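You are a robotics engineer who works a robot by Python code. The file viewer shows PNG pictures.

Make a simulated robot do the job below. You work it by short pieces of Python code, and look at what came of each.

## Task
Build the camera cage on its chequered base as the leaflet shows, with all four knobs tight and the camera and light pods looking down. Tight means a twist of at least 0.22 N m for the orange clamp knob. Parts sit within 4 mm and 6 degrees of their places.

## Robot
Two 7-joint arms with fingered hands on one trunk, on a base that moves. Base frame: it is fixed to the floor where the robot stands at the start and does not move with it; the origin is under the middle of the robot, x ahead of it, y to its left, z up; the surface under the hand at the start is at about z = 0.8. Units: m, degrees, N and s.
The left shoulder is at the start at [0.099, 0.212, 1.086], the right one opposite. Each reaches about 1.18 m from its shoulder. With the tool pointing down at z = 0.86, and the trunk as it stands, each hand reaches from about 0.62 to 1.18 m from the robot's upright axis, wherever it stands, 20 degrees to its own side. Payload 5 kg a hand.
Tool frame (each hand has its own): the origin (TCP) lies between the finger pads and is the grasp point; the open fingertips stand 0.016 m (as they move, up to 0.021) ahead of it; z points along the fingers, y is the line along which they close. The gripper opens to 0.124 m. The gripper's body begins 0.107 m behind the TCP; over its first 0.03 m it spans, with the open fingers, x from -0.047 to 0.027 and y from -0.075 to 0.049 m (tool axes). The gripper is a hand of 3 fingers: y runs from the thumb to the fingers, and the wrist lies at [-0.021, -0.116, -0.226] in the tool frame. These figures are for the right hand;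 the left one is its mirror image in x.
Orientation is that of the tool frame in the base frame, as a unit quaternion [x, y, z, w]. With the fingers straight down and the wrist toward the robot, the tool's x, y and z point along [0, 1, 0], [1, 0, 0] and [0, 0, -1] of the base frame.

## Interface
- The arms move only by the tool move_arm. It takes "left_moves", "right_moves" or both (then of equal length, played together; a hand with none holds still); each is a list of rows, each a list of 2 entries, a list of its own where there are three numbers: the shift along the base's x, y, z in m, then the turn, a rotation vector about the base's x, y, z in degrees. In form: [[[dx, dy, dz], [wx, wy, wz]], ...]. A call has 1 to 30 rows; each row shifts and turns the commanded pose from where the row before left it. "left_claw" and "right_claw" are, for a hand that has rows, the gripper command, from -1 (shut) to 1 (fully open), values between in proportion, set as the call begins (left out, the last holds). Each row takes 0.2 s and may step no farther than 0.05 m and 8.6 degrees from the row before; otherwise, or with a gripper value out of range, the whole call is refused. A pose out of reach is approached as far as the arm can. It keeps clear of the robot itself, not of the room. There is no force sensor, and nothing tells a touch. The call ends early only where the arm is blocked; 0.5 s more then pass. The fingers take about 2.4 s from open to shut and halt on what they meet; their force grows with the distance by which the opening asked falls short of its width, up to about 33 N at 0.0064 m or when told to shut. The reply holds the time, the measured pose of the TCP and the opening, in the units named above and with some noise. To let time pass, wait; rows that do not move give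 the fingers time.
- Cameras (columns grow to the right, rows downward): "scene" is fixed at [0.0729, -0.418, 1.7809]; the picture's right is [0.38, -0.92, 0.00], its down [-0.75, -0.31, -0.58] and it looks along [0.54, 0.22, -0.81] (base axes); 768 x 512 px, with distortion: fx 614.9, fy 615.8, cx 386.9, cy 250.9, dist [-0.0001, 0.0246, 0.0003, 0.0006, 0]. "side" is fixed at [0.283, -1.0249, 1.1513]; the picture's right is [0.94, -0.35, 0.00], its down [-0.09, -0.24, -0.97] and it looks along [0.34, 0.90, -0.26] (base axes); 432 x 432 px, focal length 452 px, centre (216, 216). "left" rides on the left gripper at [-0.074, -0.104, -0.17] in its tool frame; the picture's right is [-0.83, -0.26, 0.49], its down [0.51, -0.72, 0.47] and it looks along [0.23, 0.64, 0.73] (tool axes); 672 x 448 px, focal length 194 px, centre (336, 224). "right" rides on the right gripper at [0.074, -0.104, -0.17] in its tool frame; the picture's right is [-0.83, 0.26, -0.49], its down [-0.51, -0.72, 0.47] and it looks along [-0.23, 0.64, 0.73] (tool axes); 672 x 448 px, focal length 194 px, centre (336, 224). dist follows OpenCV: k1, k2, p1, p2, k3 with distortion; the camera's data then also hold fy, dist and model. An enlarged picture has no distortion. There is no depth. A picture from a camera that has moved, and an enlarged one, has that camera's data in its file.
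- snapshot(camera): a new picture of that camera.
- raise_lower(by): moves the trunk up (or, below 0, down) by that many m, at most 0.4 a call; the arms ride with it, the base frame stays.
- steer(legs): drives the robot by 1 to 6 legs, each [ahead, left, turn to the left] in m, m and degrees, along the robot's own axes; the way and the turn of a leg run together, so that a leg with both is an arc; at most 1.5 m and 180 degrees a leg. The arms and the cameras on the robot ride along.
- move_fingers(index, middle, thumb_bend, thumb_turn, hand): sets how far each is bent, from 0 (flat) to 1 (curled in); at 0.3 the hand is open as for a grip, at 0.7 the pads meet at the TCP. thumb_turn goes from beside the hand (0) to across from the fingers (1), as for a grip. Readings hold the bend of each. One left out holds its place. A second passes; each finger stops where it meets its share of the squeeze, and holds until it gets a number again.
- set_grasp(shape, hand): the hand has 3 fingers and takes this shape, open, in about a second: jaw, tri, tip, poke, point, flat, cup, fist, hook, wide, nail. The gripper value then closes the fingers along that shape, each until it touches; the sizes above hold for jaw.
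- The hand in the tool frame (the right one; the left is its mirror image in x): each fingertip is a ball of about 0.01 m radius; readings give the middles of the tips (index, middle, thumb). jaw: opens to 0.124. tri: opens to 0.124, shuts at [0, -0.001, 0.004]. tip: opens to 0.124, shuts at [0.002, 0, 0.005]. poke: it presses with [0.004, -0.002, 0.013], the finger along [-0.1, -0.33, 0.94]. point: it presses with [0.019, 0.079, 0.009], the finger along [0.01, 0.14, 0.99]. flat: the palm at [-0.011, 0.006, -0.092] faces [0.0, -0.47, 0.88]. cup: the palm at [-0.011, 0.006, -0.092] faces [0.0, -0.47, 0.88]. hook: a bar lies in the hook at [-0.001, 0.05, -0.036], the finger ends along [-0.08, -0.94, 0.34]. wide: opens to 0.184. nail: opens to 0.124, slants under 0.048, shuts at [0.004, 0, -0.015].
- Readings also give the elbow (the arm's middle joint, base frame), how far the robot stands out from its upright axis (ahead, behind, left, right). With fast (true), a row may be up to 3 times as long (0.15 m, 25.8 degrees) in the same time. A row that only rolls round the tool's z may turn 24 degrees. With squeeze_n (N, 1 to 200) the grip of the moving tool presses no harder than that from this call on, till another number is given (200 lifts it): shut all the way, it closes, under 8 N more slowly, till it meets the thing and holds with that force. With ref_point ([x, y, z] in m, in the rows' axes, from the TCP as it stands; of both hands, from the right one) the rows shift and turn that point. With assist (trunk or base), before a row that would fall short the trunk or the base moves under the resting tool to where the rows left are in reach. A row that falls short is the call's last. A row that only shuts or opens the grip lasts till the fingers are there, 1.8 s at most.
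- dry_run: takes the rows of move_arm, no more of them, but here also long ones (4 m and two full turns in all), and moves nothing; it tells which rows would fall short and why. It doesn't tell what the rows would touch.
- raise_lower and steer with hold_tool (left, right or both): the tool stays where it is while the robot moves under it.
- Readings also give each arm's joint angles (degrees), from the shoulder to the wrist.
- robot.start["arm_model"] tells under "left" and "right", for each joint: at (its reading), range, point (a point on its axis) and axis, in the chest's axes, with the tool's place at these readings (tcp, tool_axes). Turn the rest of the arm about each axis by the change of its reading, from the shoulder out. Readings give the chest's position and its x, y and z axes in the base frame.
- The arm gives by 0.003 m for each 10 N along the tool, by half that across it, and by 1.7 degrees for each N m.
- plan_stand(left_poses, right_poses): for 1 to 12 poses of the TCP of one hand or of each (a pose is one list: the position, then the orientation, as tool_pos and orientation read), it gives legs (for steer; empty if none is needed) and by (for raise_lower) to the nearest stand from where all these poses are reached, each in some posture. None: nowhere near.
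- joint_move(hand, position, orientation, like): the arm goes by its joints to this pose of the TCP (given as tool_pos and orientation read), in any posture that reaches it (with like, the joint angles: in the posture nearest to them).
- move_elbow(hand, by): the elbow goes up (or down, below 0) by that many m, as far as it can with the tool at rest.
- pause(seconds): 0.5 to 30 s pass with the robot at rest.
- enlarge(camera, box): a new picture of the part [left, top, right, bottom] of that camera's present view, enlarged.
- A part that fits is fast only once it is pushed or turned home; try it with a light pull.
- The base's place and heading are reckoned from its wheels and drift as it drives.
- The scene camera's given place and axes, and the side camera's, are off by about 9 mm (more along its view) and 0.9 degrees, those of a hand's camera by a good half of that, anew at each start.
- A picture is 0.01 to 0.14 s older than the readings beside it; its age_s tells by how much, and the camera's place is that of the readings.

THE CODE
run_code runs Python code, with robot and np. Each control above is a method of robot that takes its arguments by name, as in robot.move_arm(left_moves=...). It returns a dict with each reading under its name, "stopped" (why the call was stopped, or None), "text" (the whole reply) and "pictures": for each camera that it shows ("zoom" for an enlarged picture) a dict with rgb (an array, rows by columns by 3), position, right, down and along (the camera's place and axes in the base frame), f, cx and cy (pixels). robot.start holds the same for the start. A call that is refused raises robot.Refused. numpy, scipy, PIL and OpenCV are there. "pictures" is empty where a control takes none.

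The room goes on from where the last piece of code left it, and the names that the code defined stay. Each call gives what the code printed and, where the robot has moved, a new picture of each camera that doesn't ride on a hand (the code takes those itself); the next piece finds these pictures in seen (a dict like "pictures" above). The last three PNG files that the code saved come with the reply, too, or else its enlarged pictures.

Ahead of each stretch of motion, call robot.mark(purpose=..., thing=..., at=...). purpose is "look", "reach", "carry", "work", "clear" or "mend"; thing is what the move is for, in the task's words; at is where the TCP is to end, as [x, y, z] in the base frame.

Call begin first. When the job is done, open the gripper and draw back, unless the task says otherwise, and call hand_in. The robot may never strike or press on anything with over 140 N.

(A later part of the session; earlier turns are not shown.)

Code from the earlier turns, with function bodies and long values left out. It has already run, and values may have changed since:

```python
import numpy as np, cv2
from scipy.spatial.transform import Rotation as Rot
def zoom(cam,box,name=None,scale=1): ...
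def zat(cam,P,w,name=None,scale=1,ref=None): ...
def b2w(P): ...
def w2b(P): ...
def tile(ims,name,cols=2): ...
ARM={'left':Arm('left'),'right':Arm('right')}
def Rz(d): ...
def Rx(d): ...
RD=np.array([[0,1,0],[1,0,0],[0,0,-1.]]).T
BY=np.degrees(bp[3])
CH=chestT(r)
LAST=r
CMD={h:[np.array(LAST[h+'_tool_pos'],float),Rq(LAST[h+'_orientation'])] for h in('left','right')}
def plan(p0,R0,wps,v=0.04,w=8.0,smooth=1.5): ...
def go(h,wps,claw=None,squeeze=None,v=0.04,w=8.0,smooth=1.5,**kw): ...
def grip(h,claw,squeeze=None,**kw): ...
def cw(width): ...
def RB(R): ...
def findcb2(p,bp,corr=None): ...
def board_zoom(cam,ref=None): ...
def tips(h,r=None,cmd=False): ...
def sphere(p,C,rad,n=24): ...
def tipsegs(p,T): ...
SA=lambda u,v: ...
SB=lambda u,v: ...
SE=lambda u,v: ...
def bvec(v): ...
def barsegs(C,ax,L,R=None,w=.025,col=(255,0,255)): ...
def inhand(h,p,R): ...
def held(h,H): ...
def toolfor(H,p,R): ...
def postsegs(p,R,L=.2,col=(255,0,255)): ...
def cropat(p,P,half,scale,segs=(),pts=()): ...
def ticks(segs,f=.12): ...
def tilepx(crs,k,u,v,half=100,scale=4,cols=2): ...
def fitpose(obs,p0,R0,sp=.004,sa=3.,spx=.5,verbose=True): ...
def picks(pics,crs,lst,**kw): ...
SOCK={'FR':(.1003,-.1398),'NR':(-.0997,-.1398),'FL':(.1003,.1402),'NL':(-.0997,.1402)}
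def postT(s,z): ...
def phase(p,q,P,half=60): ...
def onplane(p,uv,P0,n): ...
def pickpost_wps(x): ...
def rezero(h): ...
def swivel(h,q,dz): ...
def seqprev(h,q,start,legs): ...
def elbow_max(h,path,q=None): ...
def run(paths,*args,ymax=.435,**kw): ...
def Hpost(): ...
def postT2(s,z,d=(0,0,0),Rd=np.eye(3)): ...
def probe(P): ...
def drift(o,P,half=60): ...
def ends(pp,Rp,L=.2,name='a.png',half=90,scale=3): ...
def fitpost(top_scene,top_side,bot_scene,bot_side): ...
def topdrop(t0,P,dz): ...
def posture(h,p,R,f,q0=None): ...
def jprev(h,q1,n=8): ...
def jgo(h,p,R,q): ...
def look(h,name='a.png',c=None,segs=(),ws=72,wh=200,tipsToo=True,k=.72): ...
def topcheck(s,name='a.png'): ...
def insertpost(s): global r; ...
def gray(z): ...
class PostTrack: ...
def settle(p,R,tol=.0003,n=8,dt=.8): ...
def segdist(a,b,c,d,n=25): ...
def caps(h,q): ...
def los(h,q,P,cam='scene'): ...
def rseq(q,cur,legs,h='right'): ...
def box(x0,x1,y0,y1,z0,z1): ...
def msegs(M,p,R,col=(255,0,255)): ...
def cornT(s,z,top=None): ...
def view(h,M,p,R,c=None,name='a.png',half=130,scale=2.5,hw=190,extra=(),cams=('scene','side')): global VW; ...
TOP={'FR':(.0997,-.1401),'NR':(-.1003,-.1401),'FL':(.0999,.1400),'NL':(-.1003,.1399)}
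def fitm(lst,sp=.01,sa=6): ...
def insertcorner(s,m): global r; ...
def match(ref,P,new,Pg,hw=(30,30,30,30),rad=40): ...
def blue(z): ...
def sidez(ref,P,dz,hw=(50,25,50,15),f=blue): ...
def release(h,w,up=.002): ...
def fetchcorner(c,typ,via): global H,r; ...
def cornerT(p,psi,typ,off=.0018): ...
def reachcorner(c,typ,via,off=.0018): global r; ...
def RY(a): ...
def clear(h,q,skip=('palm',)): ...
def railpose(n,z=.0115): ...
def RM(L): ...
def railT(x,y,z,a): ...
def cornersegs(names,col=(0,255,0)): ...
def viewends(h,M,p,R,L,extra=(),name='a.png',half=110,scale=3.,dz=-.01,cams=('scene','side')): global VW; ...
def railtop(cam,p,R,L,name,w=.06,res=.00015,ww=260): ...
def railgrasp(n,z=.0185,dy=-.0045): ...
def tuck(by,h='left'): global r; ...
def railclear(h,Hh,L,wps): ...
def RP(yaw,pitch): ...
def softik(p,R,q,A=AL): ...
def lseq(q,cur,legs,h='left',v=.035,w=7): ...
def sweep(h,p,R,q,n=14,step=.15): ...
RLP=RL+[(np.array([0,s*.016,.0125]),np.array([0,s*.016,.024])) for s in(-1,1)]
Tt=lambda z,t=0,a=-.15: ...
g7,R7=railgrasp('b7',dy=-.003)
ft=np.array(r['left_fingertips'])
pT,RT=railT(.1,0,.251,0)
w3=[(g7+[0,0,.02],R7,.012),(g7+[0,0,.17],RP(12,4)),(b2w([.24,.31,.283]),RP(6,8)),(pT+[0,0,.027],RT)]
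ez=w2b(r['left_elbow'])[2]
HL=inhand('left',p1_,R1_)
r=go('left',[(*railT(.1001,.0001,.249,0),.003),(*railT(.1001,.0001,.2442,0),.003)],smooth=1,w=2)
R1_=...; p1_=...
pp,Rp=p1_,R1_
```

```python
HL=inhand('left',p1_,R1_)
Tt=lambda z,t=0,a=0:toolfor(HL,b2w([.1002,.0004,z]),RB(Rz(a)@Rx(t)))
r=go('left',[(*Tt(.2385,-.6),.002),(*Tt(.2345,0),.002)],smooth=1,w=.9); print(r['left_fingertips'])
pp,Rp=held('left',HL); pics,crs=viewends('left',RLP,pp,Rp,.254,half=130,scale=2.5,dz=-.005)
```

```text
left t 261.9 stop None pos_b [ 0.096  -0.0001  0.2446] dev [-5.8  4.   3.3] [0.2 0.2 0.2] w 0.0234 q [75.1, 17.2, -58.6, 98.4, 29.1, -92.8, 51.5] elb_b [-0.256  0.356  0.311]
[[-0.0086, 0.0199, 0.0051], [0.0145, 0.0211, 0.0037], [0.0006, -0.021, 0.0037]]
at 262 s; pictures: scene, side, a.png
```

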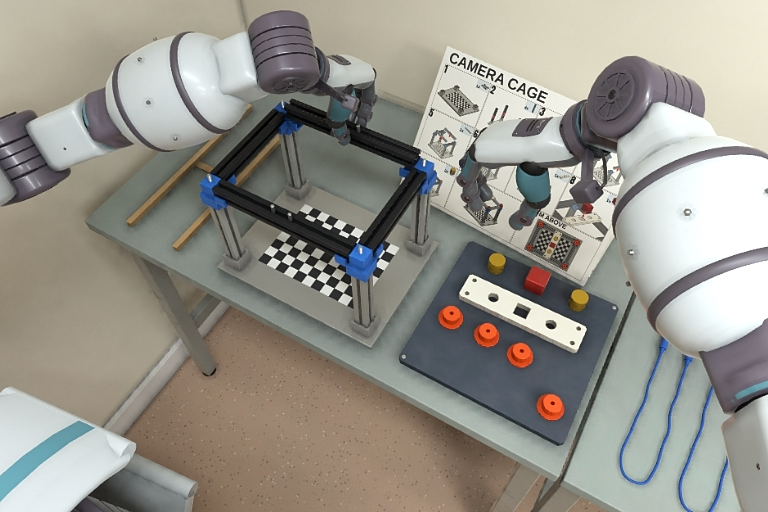

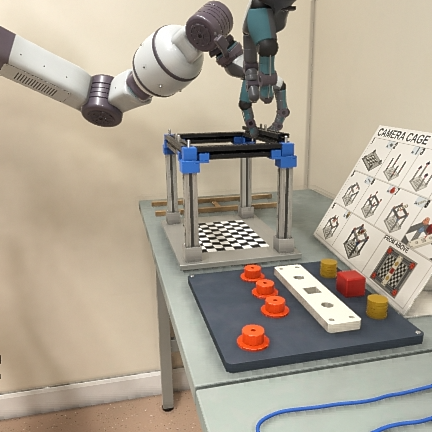

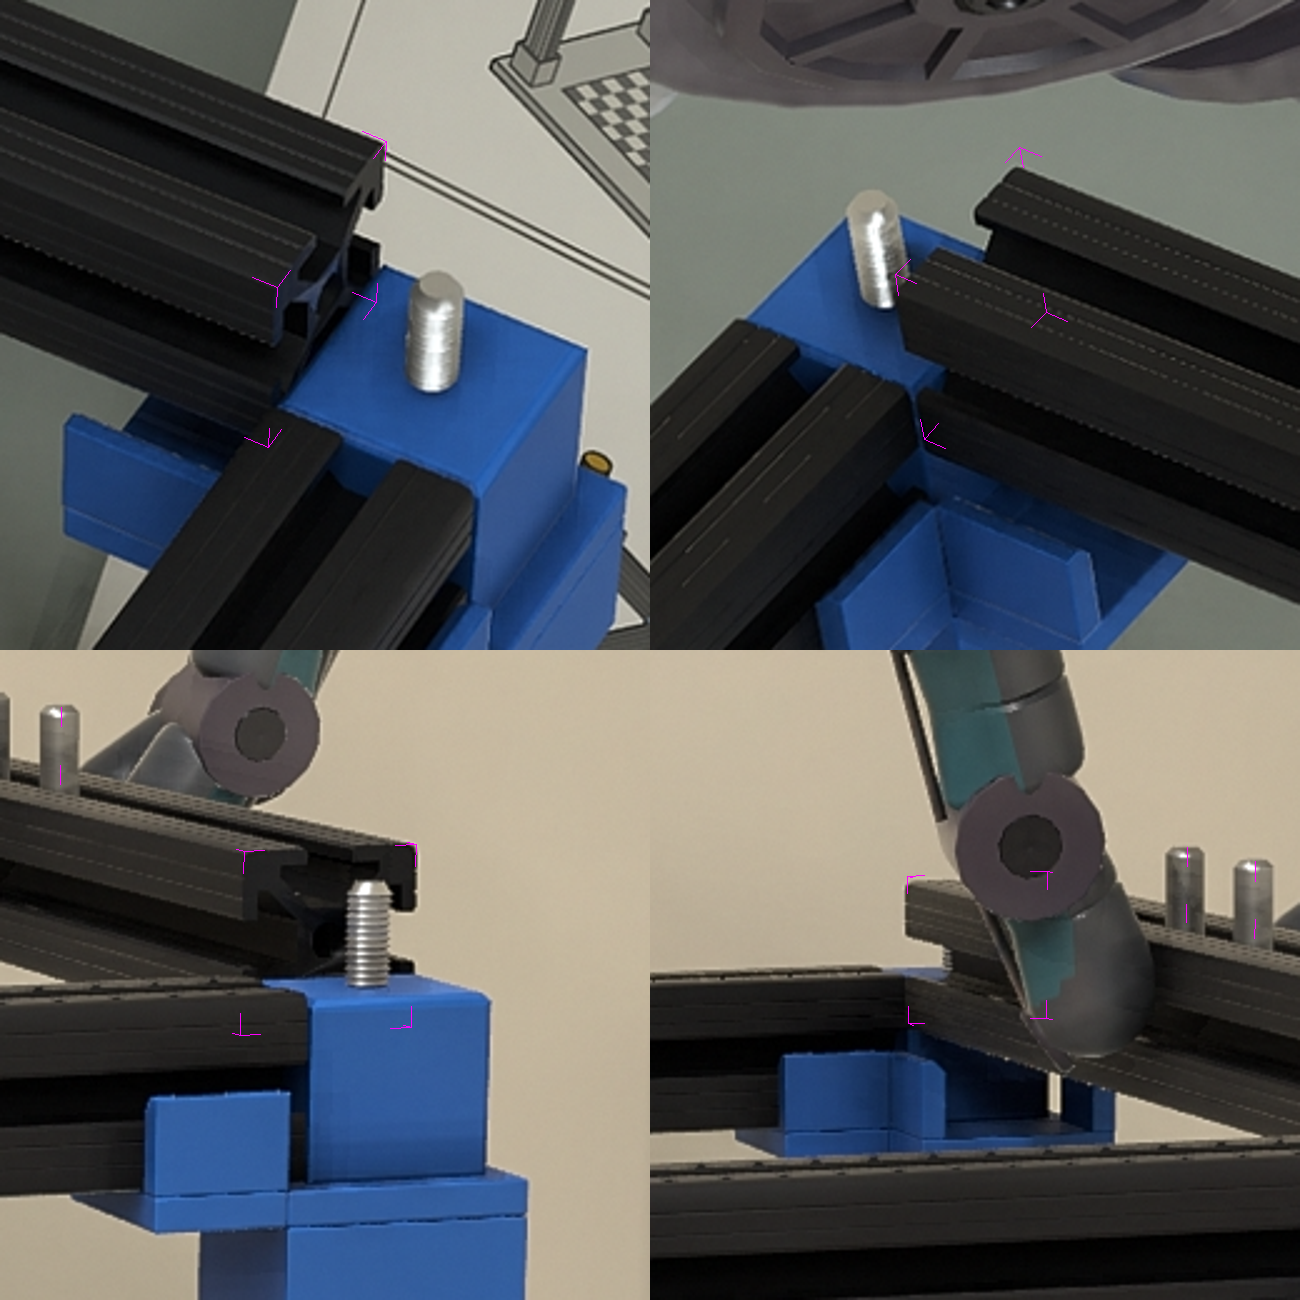

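```python
Tt=lambda z,t=0,a=0:toolfor(HL,b2w([.1007,.0004,z]),RB(Rz(a)@Rx(t)))
r=go('left',[(*Tt(.228),.003),(*Tt(.2148),.004)],smooth=1,w=.9); print(r['left_fingertips'],clear('left',np.radians(r['left_joint angles'])))
pp,Rp=b2w([.1001,0,.2174]),RB(np.eye(3)); pics,crs=viewends('left',RLP,pp,Rp,.254,half=130,scale=2.5,dz=.005)
```

```text
left t 263.6 stop None pos_b [ 0.0985 -0.0004  0.2282] dev [-3.8  3.5  6.6] [0.2 0.2 0.2] w 0.0237 q [73.9, 17.3, -59.0, 97.9, 28.0, -91.5, 51.6] elb_b [-0.259  0.356  0.301]
[[-0.0086, 0.0199, 0.0051], [0.0145, 0.0211, 0.0037], [0.0006, -0.021, 0.0037]] (np.float64(0.051080728248965715), 'bulge')
at 264 s; pictures: scene, side, a.png
```

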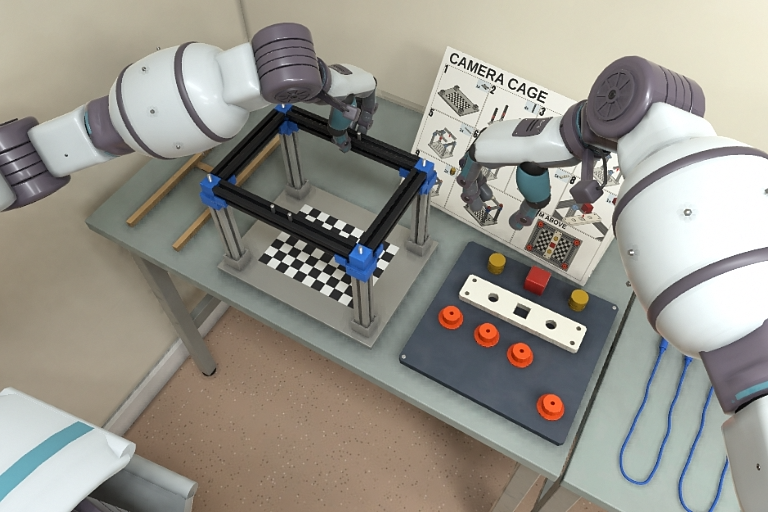

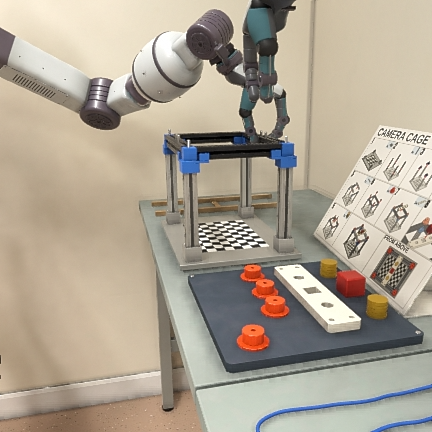

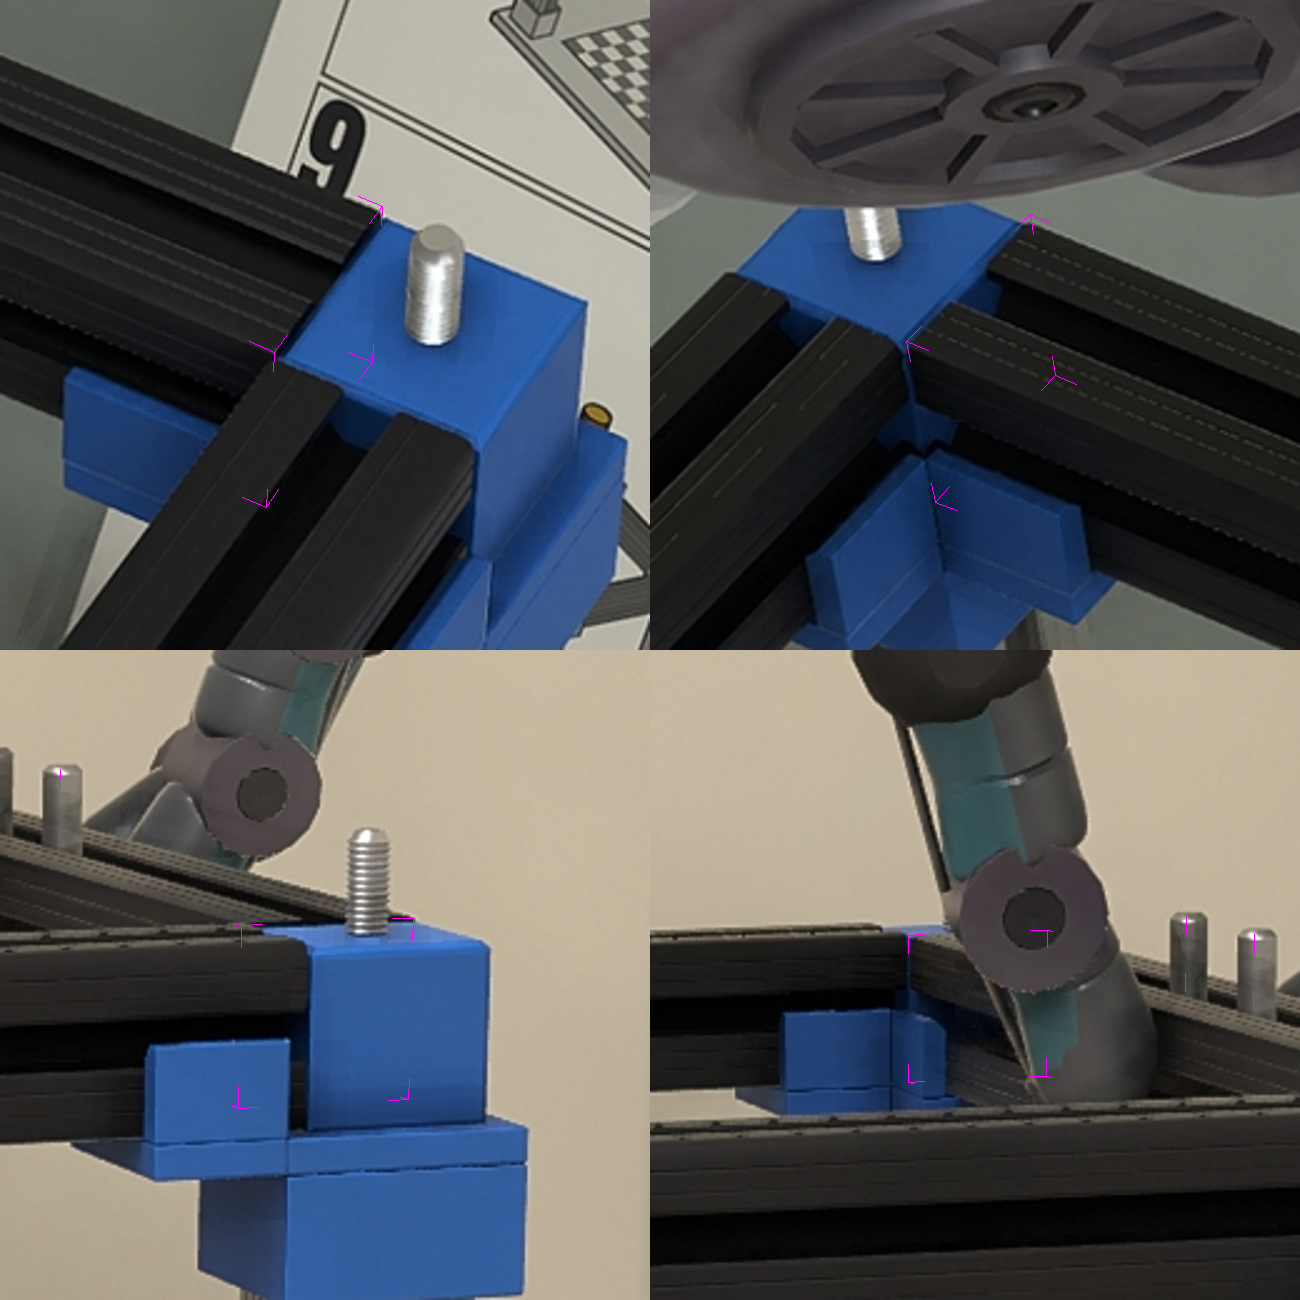

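```python
p0,R0=CMD['left']; pk=b2w([-.15,.31,.12])
w1=[(p0+[0,0,.005],R0,.003,2),(p0+[0,0,.05],R0,.02),(b2w([.12,.05,.285]),RP(0,15))]
w2=[(b2w([.10,.28,.275]),RP(0,25)),(b2w([0,.32,.2]),RP(0,25)),(pk,RP(0,25))]
for dz in(-.07,-.09,-.11):
    print(dz); q=lseq(np.radians(LAST['left_joint angles']),CMD['left'],[('1',w1),('elbow',dz),('park',w2)])
```

```text
-0.07
   1 j6 -93 err 0.000 ymax 0.409 clear 0.046 bulge [ 73  24 -56 105  22 -83  53] elb [-0.29  0.41  0.31] wr [-0.05  0.07  0.47] los cam 0.013
   elbow -0.07 [ 63  17 -43 105  14 -87  40] elb [-0.3   0.35  0.24] clear 0.052 bulge
   park j6 -86 err 0.000 ymax 0.573 clear 0.056 bulge [  4  55 -15 135   4 -50  51] elb [-0.72  0.57  0.25] wr [-0.35  0.33  0.28] los palm 0.038
-0.09
   1 j6 -93 err 0.000 ymax 0.409 clear 0.046 bulge [ 73  24 -56 105  22 -83  53] elb [-0.29  0.41  0.31] wr [-0.05  0.07  0.47] los cam 0.013
   elbow -0.09 [ 61  14 -39 105  11 -88  36] elb [-0.31  0.33  0.22] clear 0.040 bulge
   park j6 -87 err 0.000 ymax 0.537 clear 0.045 bulge [  1  47  -9 135   8 -50  40] elb [-0.74  0.53  0.2 ] wr [-0.35  0.33  0.28] los palm 0.038
-0.11
   1 j6 -93 err 0.000 ymax 0.409 clear 0.046 bulge [ 73  24 -56 105  22 -83  53] elb [-0.29  0.41  0.31] wr [-0.05  0.07  0.47] los cam 0.013
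   elbow -0.11 [ 58  10 -34 105   8 -89  31] elb [-0.32  0.3   0.2 ] clear 0.028 bulge
   park j6 -88 err 0.000 ymax 0.493 clear 0.033 bulge [  0  40  -4 135  12 -52  29] elb [-0.75  0.48  0.16] wr [-0.35  0.33  0.28] los palm 0.038
at 264 s; pictures: none, as the robot has not moved
```

```python
pk=b2w([.21,.335,.08])
w1=[(p0+[0,0,.005],R0,.003,2),(p0+[0,0,.05],R0,.02),(b2w([.16,.04,.285]),RP(0,12))]
w2=[(b2w([.22,.29,.27]),RP(0,15)),(b2w([.22,.335,.2]),RP(0,20)),(pk,RP(0,20))]
for dz in(0,-.05,-.07):
    print(dz); q=lseq(np.radians(LAST['left_joint angles']),CMD['left'],[('1',w1),('elbow',dz),('park',w2)])
```

```text
0
   1 j6 -92 err 0.000 ymax 0.381 clear 0.046 bulge [ 76  20 -56  97  24 -82  50] elb [-0.26  0.38  0.32] wr [-0.    0.06  0.48] los cam 0.011
   elbow 0 [ 76  20 -56  97  24 -82  50] elb [-0.26  0.38  0.32] clear 0.088 bulge
   park j6 -81 err 0.000 ymax 0.514 clear 0.089 cam [ 59  38 -50  81  25 -40  36] elb [-0.4   0.5   0.26] wr [0.02 0.36 0.25] los palm 0.042
-0.05
   1 j6 -92 err 0.000 ymax 0.381 clear 0.046 bulge [ 76  20 -56  97  24 -82  50] elb [-0.26  0.38  0.32] wr [-0.    0.06  0.48] los cam 0.011
   elbow -0.05 [ 69  15 -46  97  18 -85  41] elb [-0.27  0.34  0.27] clear 0.056 bulge
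   park j6 -84 err 0.000 ymax 0.478 clear 0.060 bulge [ 53  32 -37  81  24 -44  25] elb [-0.4   0.46  0.22] wr [0.02 0.36 0.25] los palm 0.042
-0.07
   1 j6 -92 err 0.000 ymax 0.381 clear 0.046 bulge [ 76  20 -56  97  24 -82  50] elb [-0.26  0.38  0.32] wr [-0.    0.06  0.48] los cam 0.011
   elbow -0.07 [ 66  12 -41  97  15 -87  37] elb [-0.28  0.32  0.25] clear 0.041 bulge
   park j6 -85 err 0.000 ymax 0.456 clear 0.045 bulge [ 51  29 -30  81  24 -45  20] elb [-0.41  0.44  0.2 ] wr [0.02 0.36 0.25] los palm 0.042
at 264 s; pictures: none, as the robot has not moved
```

```python
pk=b2w([.27,.315,.10])
w2=[(b2w([.25,.28,.27]),RP(0,12)),(b2w([.27,.315,.2]),RP(0,12)),(pk,RP(0,12))]
q=lseq(np.radians(LAST['left_joint angles']),CMD['left'],[('1',w1),('elbow',-.075),('park',w2)])
robot.mark(purpose='clear',thing='second long black rail',at=pk.tolist())
r=go('left',w1,claw=cw(.038),v=.035,w=7)
r=tuck(.243-w2b(r['left_elbow'])[2])
q=lseq(np.radians(LAST['left_joint angles']),CMD['left'],[('park',w2)])
r=go('left',w2,v=.035,w=7,ymax=.43)
z1=zoom('scene',[400,120,560,227],'b.png',1.5); z2=zoom('scene',[420,290,600,410],'a.png',1.5)
```

```text
1 j6 -92 err 0.000 ymax 0.381 clear 0.046 bulge [ 76  20 -56  97  24 -82  50] elb [-0.26  0.38  0.32] wr [-0.    0.06  0.48] los cam 0.011
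   elbow -0.075 [ 66  12 -40  97  14 -87  36] elb [-0.28  0.31  0.25] clear 0.039 bulge
   park j6 -86 err 0.000 ymax 0.412 clear 0.042 bulge [ 62  22 -32  66  28 -53  13] elb [-0.33  0.4   0.24] wr [0.11 0.34 0.3 ] los cam 0.033
left t 266.7 stop None pos_b [0.1542 0.0446 0.2901] dev [-5.2  5.3  5.1] [0.2 0.  0. ] w 0.0386 q [76.3, 21.4, -56.5, 97.9, 25.1, -82.8, 50.0] elb_b [-0.26   0.388  0.326]
left t 267.9 stop None pos_b [0.1542 0.0455 0.2892] dev [-5.   6.2  4.2] [0.1 0.1 0.2] w 0.0386 q [65.0, 11.4, -39.1, 97.8, 13.6, -88.1, 35.0] elb_b [-0.283  0.312  0.243]
   park j6 -86 err 0.000 ymax 0.409 clear 0.038 bulge [ 61  22 -31  67  27 -53  13] elb [-0.33  0.39  0.24] wr [0.11 0.34 0.3 ] los cam 0.033
left t 271.4 stop None pos_b [0.2655 0.319  0.1057] dev [-4.   4.5  5.7] [ 0.2  0.  -0.1] w 0.0386 q [60.8, 21.7, -29.6, 68.3, 26.7, -54.4, 12.1] elb_b [-0.329  0.395  0.236]
at 271 s; pictures: scene, side, b.png, a.png
```

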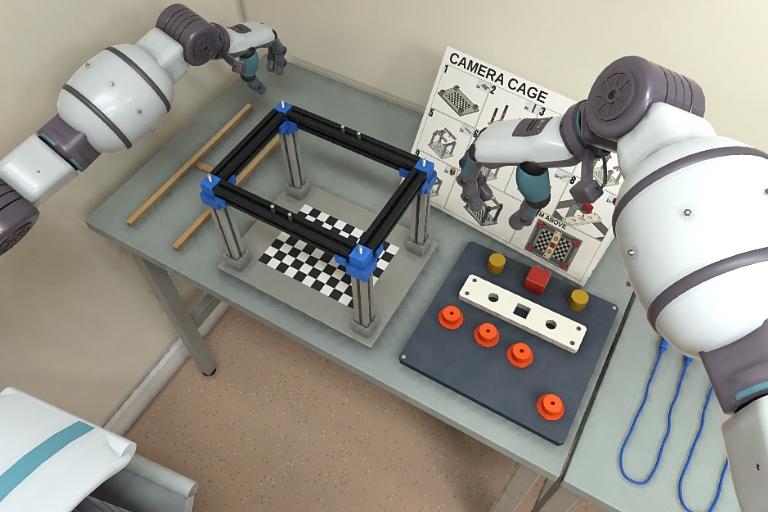

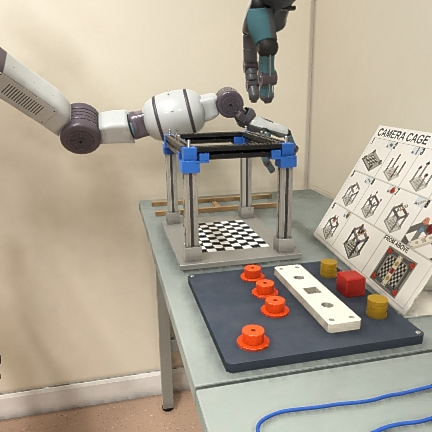

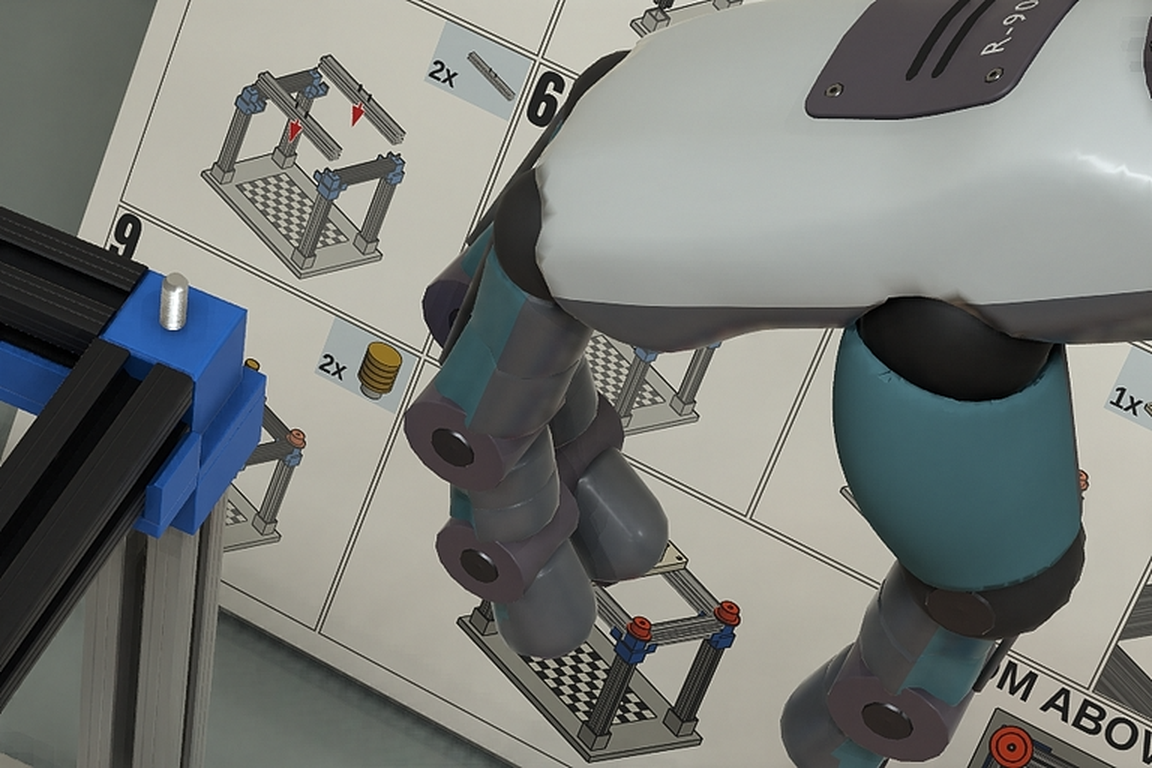

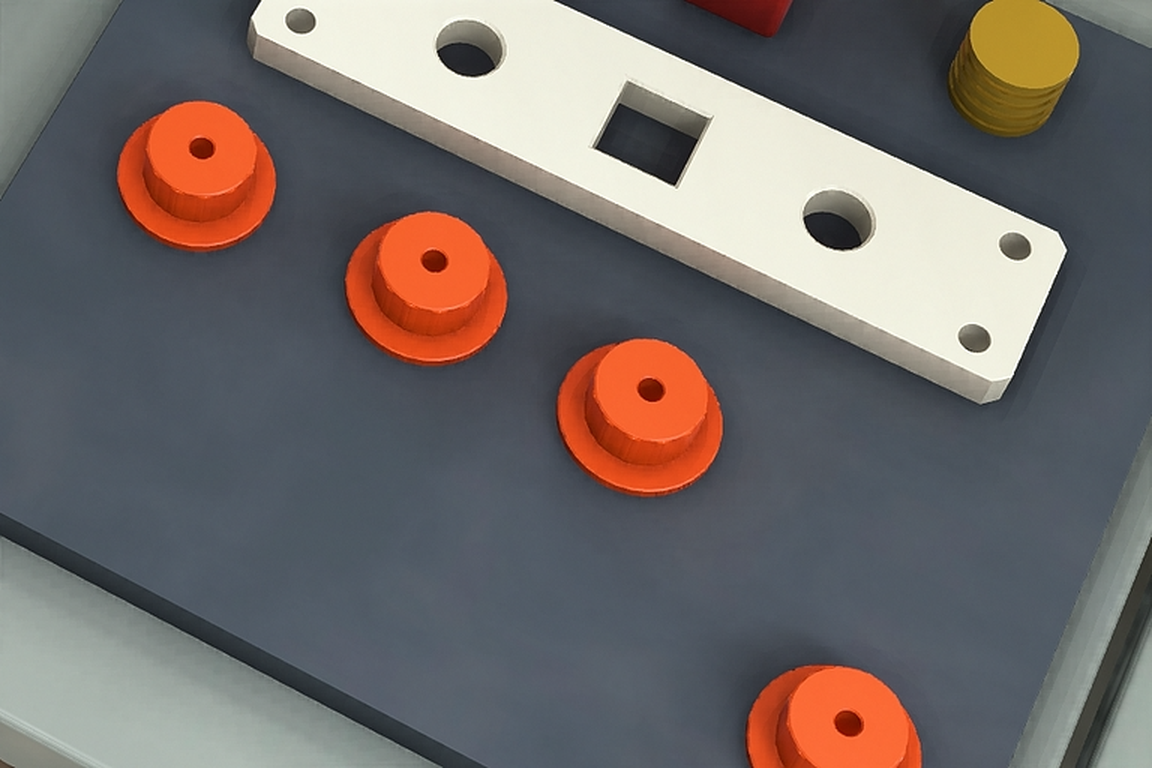

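```python
KN={1:(.6139,-.3214),2:(.6052,-.3907),3:(.5906,-.4551),4:(.5204,-.5256)}
qL=np.radians(LAST['left_joint angles'])
def armgap(q):
    return min((segdist(a,b,c,d)-r1-r2,n+'/'+m) for n,a,b,r1 in caps('right',q) for m,c,d,r2 in caps('left',qL))
A=ARM['right']
for s in SOCK:
    print(s); q=np.radians(LAST['right_joint angles']); P=b2w([*SOCK[s],.255])
    for p,R in plan(*CMD['right'],[(P,RY(120))]): q,e=A.ik(p,R,q,CH,n=12)
    qs=q.copy(); out={}
    for rng in(range(120,251,10),range(120,-91,-10)):
        q=qs.copy()
        for a in rng:
            q,e=A.ik(P,RY(a),q,CH,n=20); out[a]=(q.copy(),e)
    for a in sorted(out):
        if a%30==0:
            q,e=out[a]; print('  ',a,'e%.3f'%e,'m%d'%A.marg(q),np.round(np.degrees(q)).astype(int),'elb',np.round(w2b(A.fk(q,CH,True)[2][3]),2),'gap %.2f'%armgap(q)[0],los('right',q,P-[0,0,.015]),'|',los('right',q,P-[0,0,.015],'side'))
```

```text
FR
   -90 e0.000 m2 [ 110   32 -103   89   78 -113  151] elb [-0.15 -0.4   0.56] gap 0.28 bulge 0.020 | palm 0.067
   -60 e0.000 m14 [ 114   37 -107  100   66 -101  129] elb [-0.17 -0.44  0.57] gap 0.28 bulge -0.001 | palm 0.069
   -30 e0.000 m30 [ 116   44 -109  108   57  -85  105] elb [-0.2  -0.49  0.58] gap 0.28 bulge -0.017 | palm 0.072
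   0 e0.000 m33 [ 117   51 -110  110   56  -64   78] elb [-0.23 -0.53  0.58] gap 0.28 bulge -0.004 | palm 0.074
   30 e0.000 m36 [ 117   55 -111  106   71  -46   39] elb [-0.25 -0.56  0.58] gap 0.28 wrist 0.035 | palm 0.074
   60 e0.000 m42 [ 111   55 -104   98  101  -44  -15] elb [-0.25 -0.56  0.55] gap 0.28 cam 0.022 | palm 0.074
   90 e0.000 m43 [105  50 -95  86 120 -61 -56] elb [-0.22 -0.53  0.52] gap 0.28 palm 0.053 | palm 0.074
   120 e0.000 m33 [103  43 -92  75 126 -81 -85] elb [-0.19 -0.48  0.51] gap 0.28 palm 0.045 | palm 0.074
   150 e0.000 m15 [ 103   35  -93   66  125 -100 -110] elb [-0.16 -0.42  0.51] gap 0.28 palm 0.034 | palm 0.074
   180 e0.000 m2 [ 105   30  -95   63  117 -112 -135] elb [-0.14 -0.38  0.52] gap 0.28 palm 0.022 | palm 0.073
   210 e0.000 m0 [ 110   27 -105   68  110 -115 -162] elb [-0.13 -0.36  0.55] gap 0.28 upper -0.001 | palm 0.070
   240 e0.051 m0 [ 110   30 -104   84   95 -115 -172] elb [-0.14 -0.38  0.56] gap 0.28 palm -0.002 | palm 0.074
NR
   -90 e0.020 m0 [ 113   41 -104  119   87 -115  172] elb [-0.18 -0.46  0.57] gap 0.28 palm 0.027 | palm 0.067
   -60 e0.000 m0 [ 109   44 -100  129   69 -115  150] elb [-0.19 -0.49  0.54] gap 0.28 bulge 0.001 | palm 0.068
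   -30 e0.000 m7 [ 105   52  -97  137   53 -104  119] elb [-0.23 -0.54  0.52] gap 0.28 bulge -0.033 | palm 0.071
   0 e0.000 m4 [107  61 -99 139  47 -82  90] elb [-0.29 -0.6   0.53] gap 0.28 neck -0.026 | palm 0.074
   30 e0.000 m7 [ 108   69 -101  136   55  -59   55] elb [-0.34 -0.63  0.53] gap 0.28 neck -0.004 | palm 0.074
   60 e0.000 m14 [ 110   70 -102  129   81  -47    9] elb [-0.35 -0.64  0.53] gap 0.28 cam 0.003 | palm 0.074
   90 e0.000 m23 [106  67 -98 120 109 -53 -37] elb [-0.32 -0.62  0.53] gap 0.28 cam 0.033 | palm 0.074
   120 e0.000 m32 [104  60 -94 112 122 -69 -69] elb [-0.28 -0.59  0.52] gap 0.28 palm 0.037 | palm 0.074
   150 e0.000 m28 [104  53 -94 106 125 -86 -92] elb [-0.24 -0.55  0.52] gap 0.28 palm 0.026 | palm 0.074
   180 e0.000 m14 [ 104   46  -94  104  122 -101 -113] elb [-0.2  -0.5   0.52] gap 0.28 palm 0.013 | palm 0.074
   210 e0.000 m3 [ 105   42  -95  106  114 -112 -134] elb [-0.18 -0.47  0.52] gap 0.28 palm 0.003 | palm 0.071
   240 e0.000 m0 [ 110   39 -102  112  103 -115 -158] elb [-0.17 -0.45  0.56] gap 0.28 palm 0.003 | palm 0.068
FL
   -90 e0.000 m8 [ 116   -3 -117   60   98 -106  154] elb [-0.14 -0.11  0.6 ] gap 0.08 upper -0.062 | palm 0.067
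   -60 e0.000 m20 [ 120    2 -118   75   86  -95  136] elb [-0.13 -0.16  0.63] gap 0.08 upper -0.052 | palm 0.069
   -30 e0.000 m27 [ 123    8 -120   87   75  -80  118] elb [-0.13 -0.21  0.65] gap 0.10 upper -0.026 | palm 0.072
   0 e0.000 m26 [ 124   15 -120   94   66  -62   97] elb [-0.14 -0.27  0.66] gap 0.10 upper 0.007 | palm 0.074
   30 e0.000 m26 [ 123   21 -121   95   70  -43   65] elb [-0.14 -0.31  0.65] gap 0.08 bulge 0.028 | palm 0.074
   60 e0.000 m34 [ 117   25 -113   89   95  -36   11] elb [-0.14 -0.35  0.61] gap 0.08 palm 0.055 | palm 0.074
   90 e0.000 m47 [106  25 -98  77 115 -52 -39] elb [-0.13 -0.34  0.53] gap 0.07 cam 0.052 | palm 0.074
   120 e0.000 m40 [103  17 -91  63 124 -74 -73] elb [-0.12 -0.28  0.5 ] gap 0.08 palm 0.056 | palm 0.074
   150 e0.000 m19 [ 102    7  -91   47  125  -96 -103] elb [-0.12 -0.19  0.5 ] gap 0.09 upper 0.033 | palm 0.074
   180 e0.000 m2 [ 103   -3  -95   33  119 -113 -133] elb [-0.13 -0.11  0.51] gap 0.10 upper -0.034 | palm 0.074
   210 e0.000 m0 [ 111   -9 -122   32  130 -114 -165] elb [-0.15 -0.06  0.55] gap 0.10 upper -0.042 | palm 0.071
   240 e0.040 m0 [ 108    0 -102   57  101 -115 -172] elb [-0.13 -0.13  0.55] gap 0.09 upper -0.031 | palm 0.072
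NL
   -90 e0.000 m0 [ 140  -11 -135   94  128  -82  171] elb [-0.22 -0.07  0.77] gap 0.11 upper -0.012 | palm 0.067
   -60 e0.000 m0 [ 110    8 -100  104   80 -115  161] elb [-0.12 -0.2   0.56] gap 0.10 upper 0.021 | palm 0.068
   -30 e0.000 m7 [ 110   14 -100  114   65 -107  135] elb [-0.12 -0.25  0.56] gap 0.13 bulge 0.021 | palm 0.071
   0 e0.000 m23 [ 112   20 -103  121   55  -90  111] elb [-0.13 -0.3   0.58] gap 0.13 bulge 0.004 | palm 0.074
   30 e0.000 m21 [ 114   28 -105  123   52  -68   83] elb [-0.14 -0.36  0.58] gap 0.12 bulge 0.020 | palm 0.074
   60 e0.000 m24 [ 115   32 -107  119   65  -46   47] elb [-0.15 -0.4   0.59] gap 0.11 wrist 0.038 | palm 0.074
   90 e0.000 m32 [ 112   33 -104  111   96  -42   -7] elb [-0.15 -0.4   0.57] gap 0.11 cam 0.025 | palm 0.074
   120 e0.000 m42 [104  29 -94 101 115 -59 -49] elb [-0.14 -0.38  0.52] gap 0.11 palm 0.053 | palm 0.074
   150 e0.000 m36 [102  22 -91  92 123 -78 -78] elb [-0.13 -0.32  0.5 ] gap 0.12 palm 0.045 | palm 0.074
   180 e0.000 m19 [ 102   15  -92   85  124  -96 -102] elb [-0.12 -0.26  0.5 ] gap 0.13 palm 0.034 | palm 0.074
   210 e0.000 m5 [ 104   10  -93   83  118 -109 -125] elb [-0.12 -0.21  0.51] gap 0.11 palm 0.022 | palm 0.072
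   240 e0.000 m0 [ 107    6  -98   86  110 -115 -150] elb [-0.12 -0.18  0.54] gap 0.10 palm 0.017 | palm 0.069
at 271 s; pictures: none, as the robot has not moved
```

```python
def circ(r,z,n=24): 
    P=[np.array([r*np.cos(t),r*np.sin(t),z])/1000 for t in np.linspace(0,2*np.pi,2*n+1)]; return [(P[i],P[i+1]) for i in range(0,2*n,2)]
KM=circ(22,0)+circ(22,3.5)+circ(15,19.5)+circ(3.25,19.5,6)
KOFF=np.array([-.003,.001,.0200])   # knob base in the tool frame
def knobT(P,yaw,off=None):
    R=RY(yaw); return np.asarray(P)-R@(KOFF if off is None else off),R
def reachknob(k,via=(),yaw=120):
    global r
    P=np.array([*KN[k],.8124]); g,Rg=knobT(P,yaw)
    robot.mark(purpose='reach',thing='orange clamp knob',at=g.tolist())
    wps=list(via)+[(g+[0,0,.09],Rg),(g+[0,0,.03],Rg,.025),(g,Rg,.012)]
    rseq(np.radians(LAST['right_joint angles']),CMD['right'],[('k',wps)])
    r=go('right',wps,claw=cw(.042))
    return look('right',segs=msegs(KM,P,np.eye(3)))
a,b,e=reachknob(1)
```

```text
k marg 40 err 0.000 [  88   57  -99   84  123  -66 -100] elb [ 0.31 -0.59  1.25] los palm 0.033 | palm 0.094
right t 274.2 stop None pos_b [-0.0145 -0.2651  0.0252] dev [-2.8  2.   5.8] [ 0.1 -0.1 -0.1] w 0.0406 q [87.0, 57.1, -98.0, 85.0, 122.3, -66.4, -99.3] elb_b [-0.278 -0.572  0.435]
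at 274 s; pictures: scene, side, a.png
```

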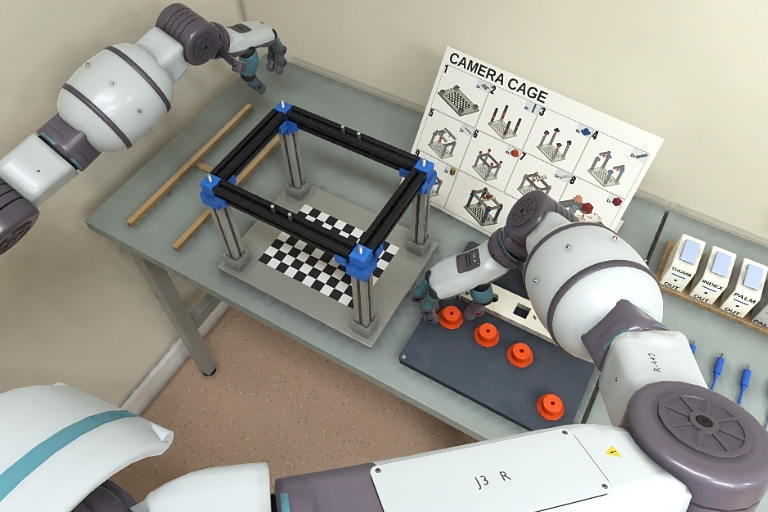

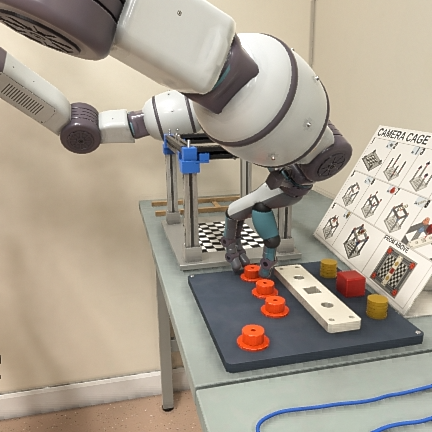

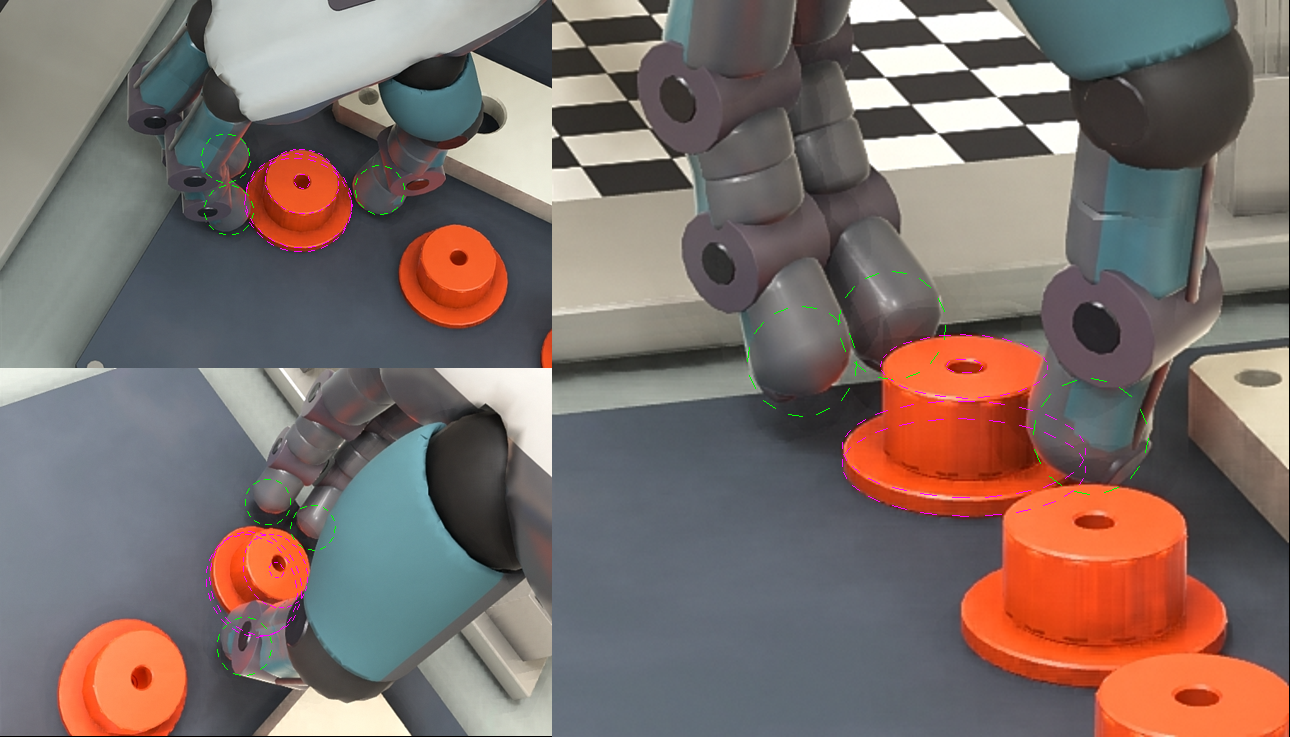

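```python
r=go('right',[(CMD['right'][0]-[0,0,.0022],None,.004)],smooth=.5)
r=grip('right',-1,squeeze=8); print(r['right_fingertips'])
P=np.array([*KN[1],.8124]); HK=inhand('right',P,np.eye(3)); print(HK[0])
a,b,e=look('right',segs=msegs(KM,P,np.eye(3)))
```

```text
right t 275.0 stop None pos_b [-0.014  -0.2653  0.0237] dev [-2.3  1.7  6.5] [ 0.1 -0.1 -0.1] w 0.0406 q [86.8, 56.9, -98.0, 84.7, 122.2, -66.3, -99.5] elb_b [-0.277 -0.571  0.434]
right t 276.3 stop None pos_b [-0.014  -0.2654  0.0241] dev [-2.3  1.6  6.9] [ 0.  -0.1 -0.1] w 0.0191 q [86.8, 56.9, -98.0, 84.8, 122.2, -66.3, -99.5] elb_b [-0.277 -0.571  0.434]
[[0.0076, 0.0177, 0.0059], [-0.0157, 0.0191, 0.0052], [-0.0005, -0.0237, 0.0041]]
[-0.003   0.001   0.0178]
at 276 s; pictures: scene, side, a.png
```

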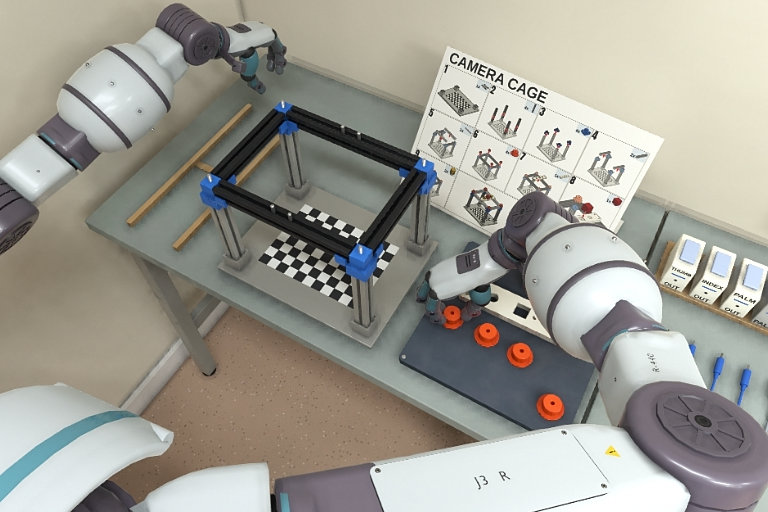

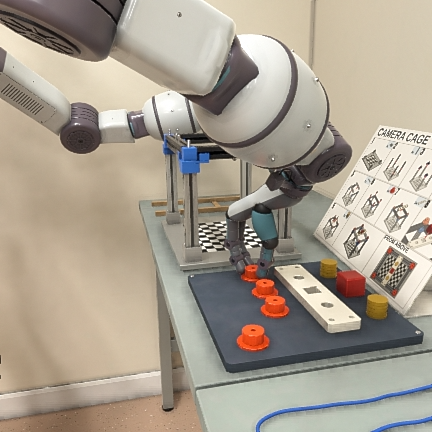

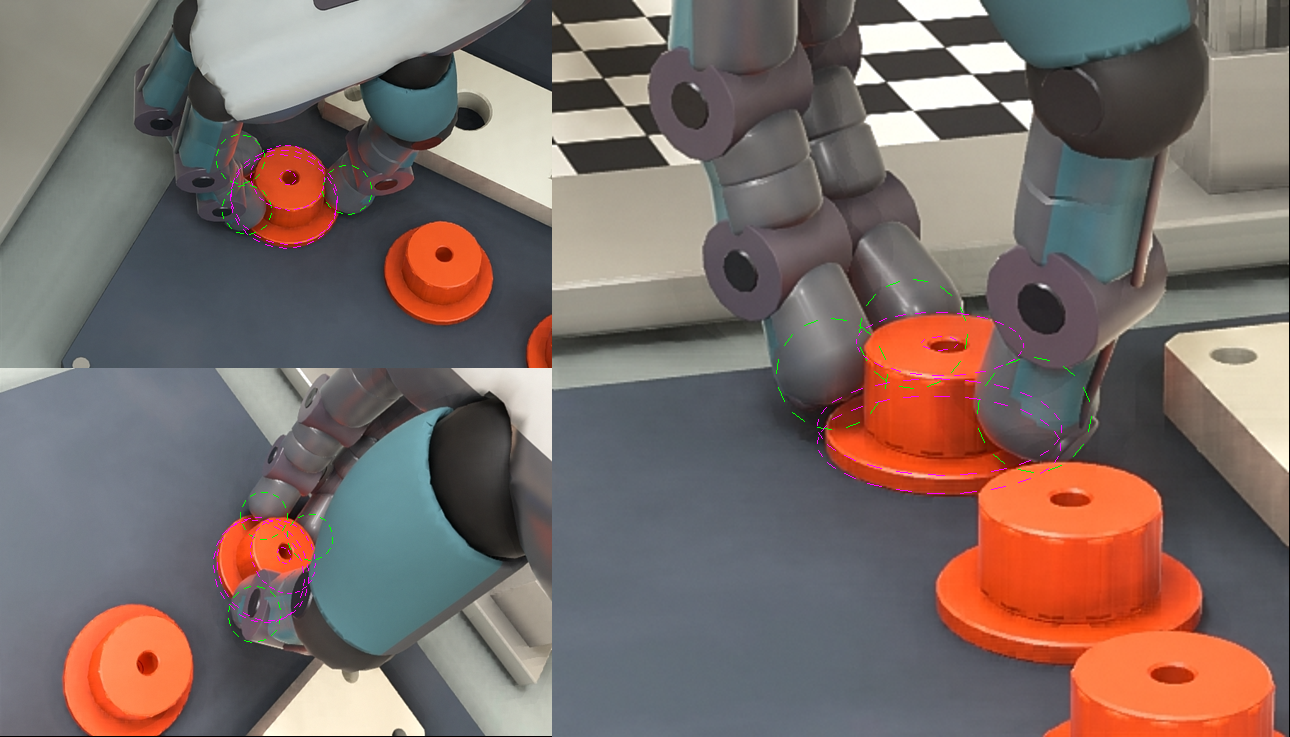

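```python
STUD={s:np.array(TOP[s]) for s in TOP}
def stud(s,z): return b2w([*STUD[s],z])
def studsegs(s,col=(0,255,0)): return msegs(circ(3,0,6)+circ(2.1,0.8,4)+[(np.array([0,0,-.013]),np.array([0,0,.001]))],stud(s,.2422),np.eye(3),col)
def kT(s,z,yaw):
    """tool pose that puts the held knob upright over stud s, base at z"""
    R=Rz(BY+yaw)@RD; tl=R@HK[1]; ax=tl[:,2]; c=np.cross(ax,[0,0,1.]); R=Rot.from_rotvec(c).as_matrix()@R
    return stud(s,z)-R@HK[0],R
def carryknob(s,yaw=170,z=.2475,via=None):
    global r,pp,Rp,pics,crs
    p0,R0=CMD['right']; pT,RT=kT(s,z,yaw)
    wps=[(p0+[0,0,.03],R0,.02),(np.r_[p0[:2]+[0,-.01],b2w([0,0,.22])[2]],Rz(15)@R0)]+(via or [])+[(pT+bvec([0,-.05,.028]),Rz(-8)@RT),(pT+[0,0,.014],RT,.025),(pT,RT,.01)]
    rseq(np.radians(LAST['right_joint angles']),CMD['right'],[(s,wps)])
    robot.mark(purpose='carry',thing='orange clamp knob onto its stud',at=kT(s,.235,yaw)[0].tolist())
    r=go('right',wps); print(r['right_fingertips'])
    kview(s)
def kview(s,P=None,R=None,name='a.png'):
    global pp,Rp,pics,crs,VW
    pp,Rp=held('right',HK) if P is None else (P,np.eye(3) if R is None else R)
    ims=[];crs=[];pics=[]; c=pp+[0,0,.004]
    for cam,w,half in(('scene',128,150),('side',72,150),('right',190,150)):
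        z=zat(cam,c,w); im,cr=cropat(z,c,half,650/300,segs=msegs(KM,pp,Rp)+studsegs(s)); ims.append(im); crs.append(cr); pics.append(z)
    tile(ims,name,3); VW=dict(half=150,scale=650/300,cols=3)
carryknob('NR')
```

```text
NR marg 17 err 0.000 [ 104   49  -93  104  124  -97 -106] elb [ 0.38 -0.55  1.33] los palm 0.029 | palm 0.098
right t 279.8 stop None pos_b [-0.1008 -0.1414  0.2714] dev [-1.   2.2  6.1] [ 0.3 -0.  -0.2] w 0.0195 q [105.0, 48.8, -93.7, 104.4, 124.6, -96.8, -106.1] elb_b [-0.218 -0.518  0.526]
[[0.0084, 0.0177, 0.0048], [-0.0157, 0.0191, 0.0052], [-0.0005, -0.0229, 0.0039]]
at 280 s; pictures: scene, side, a.png
```

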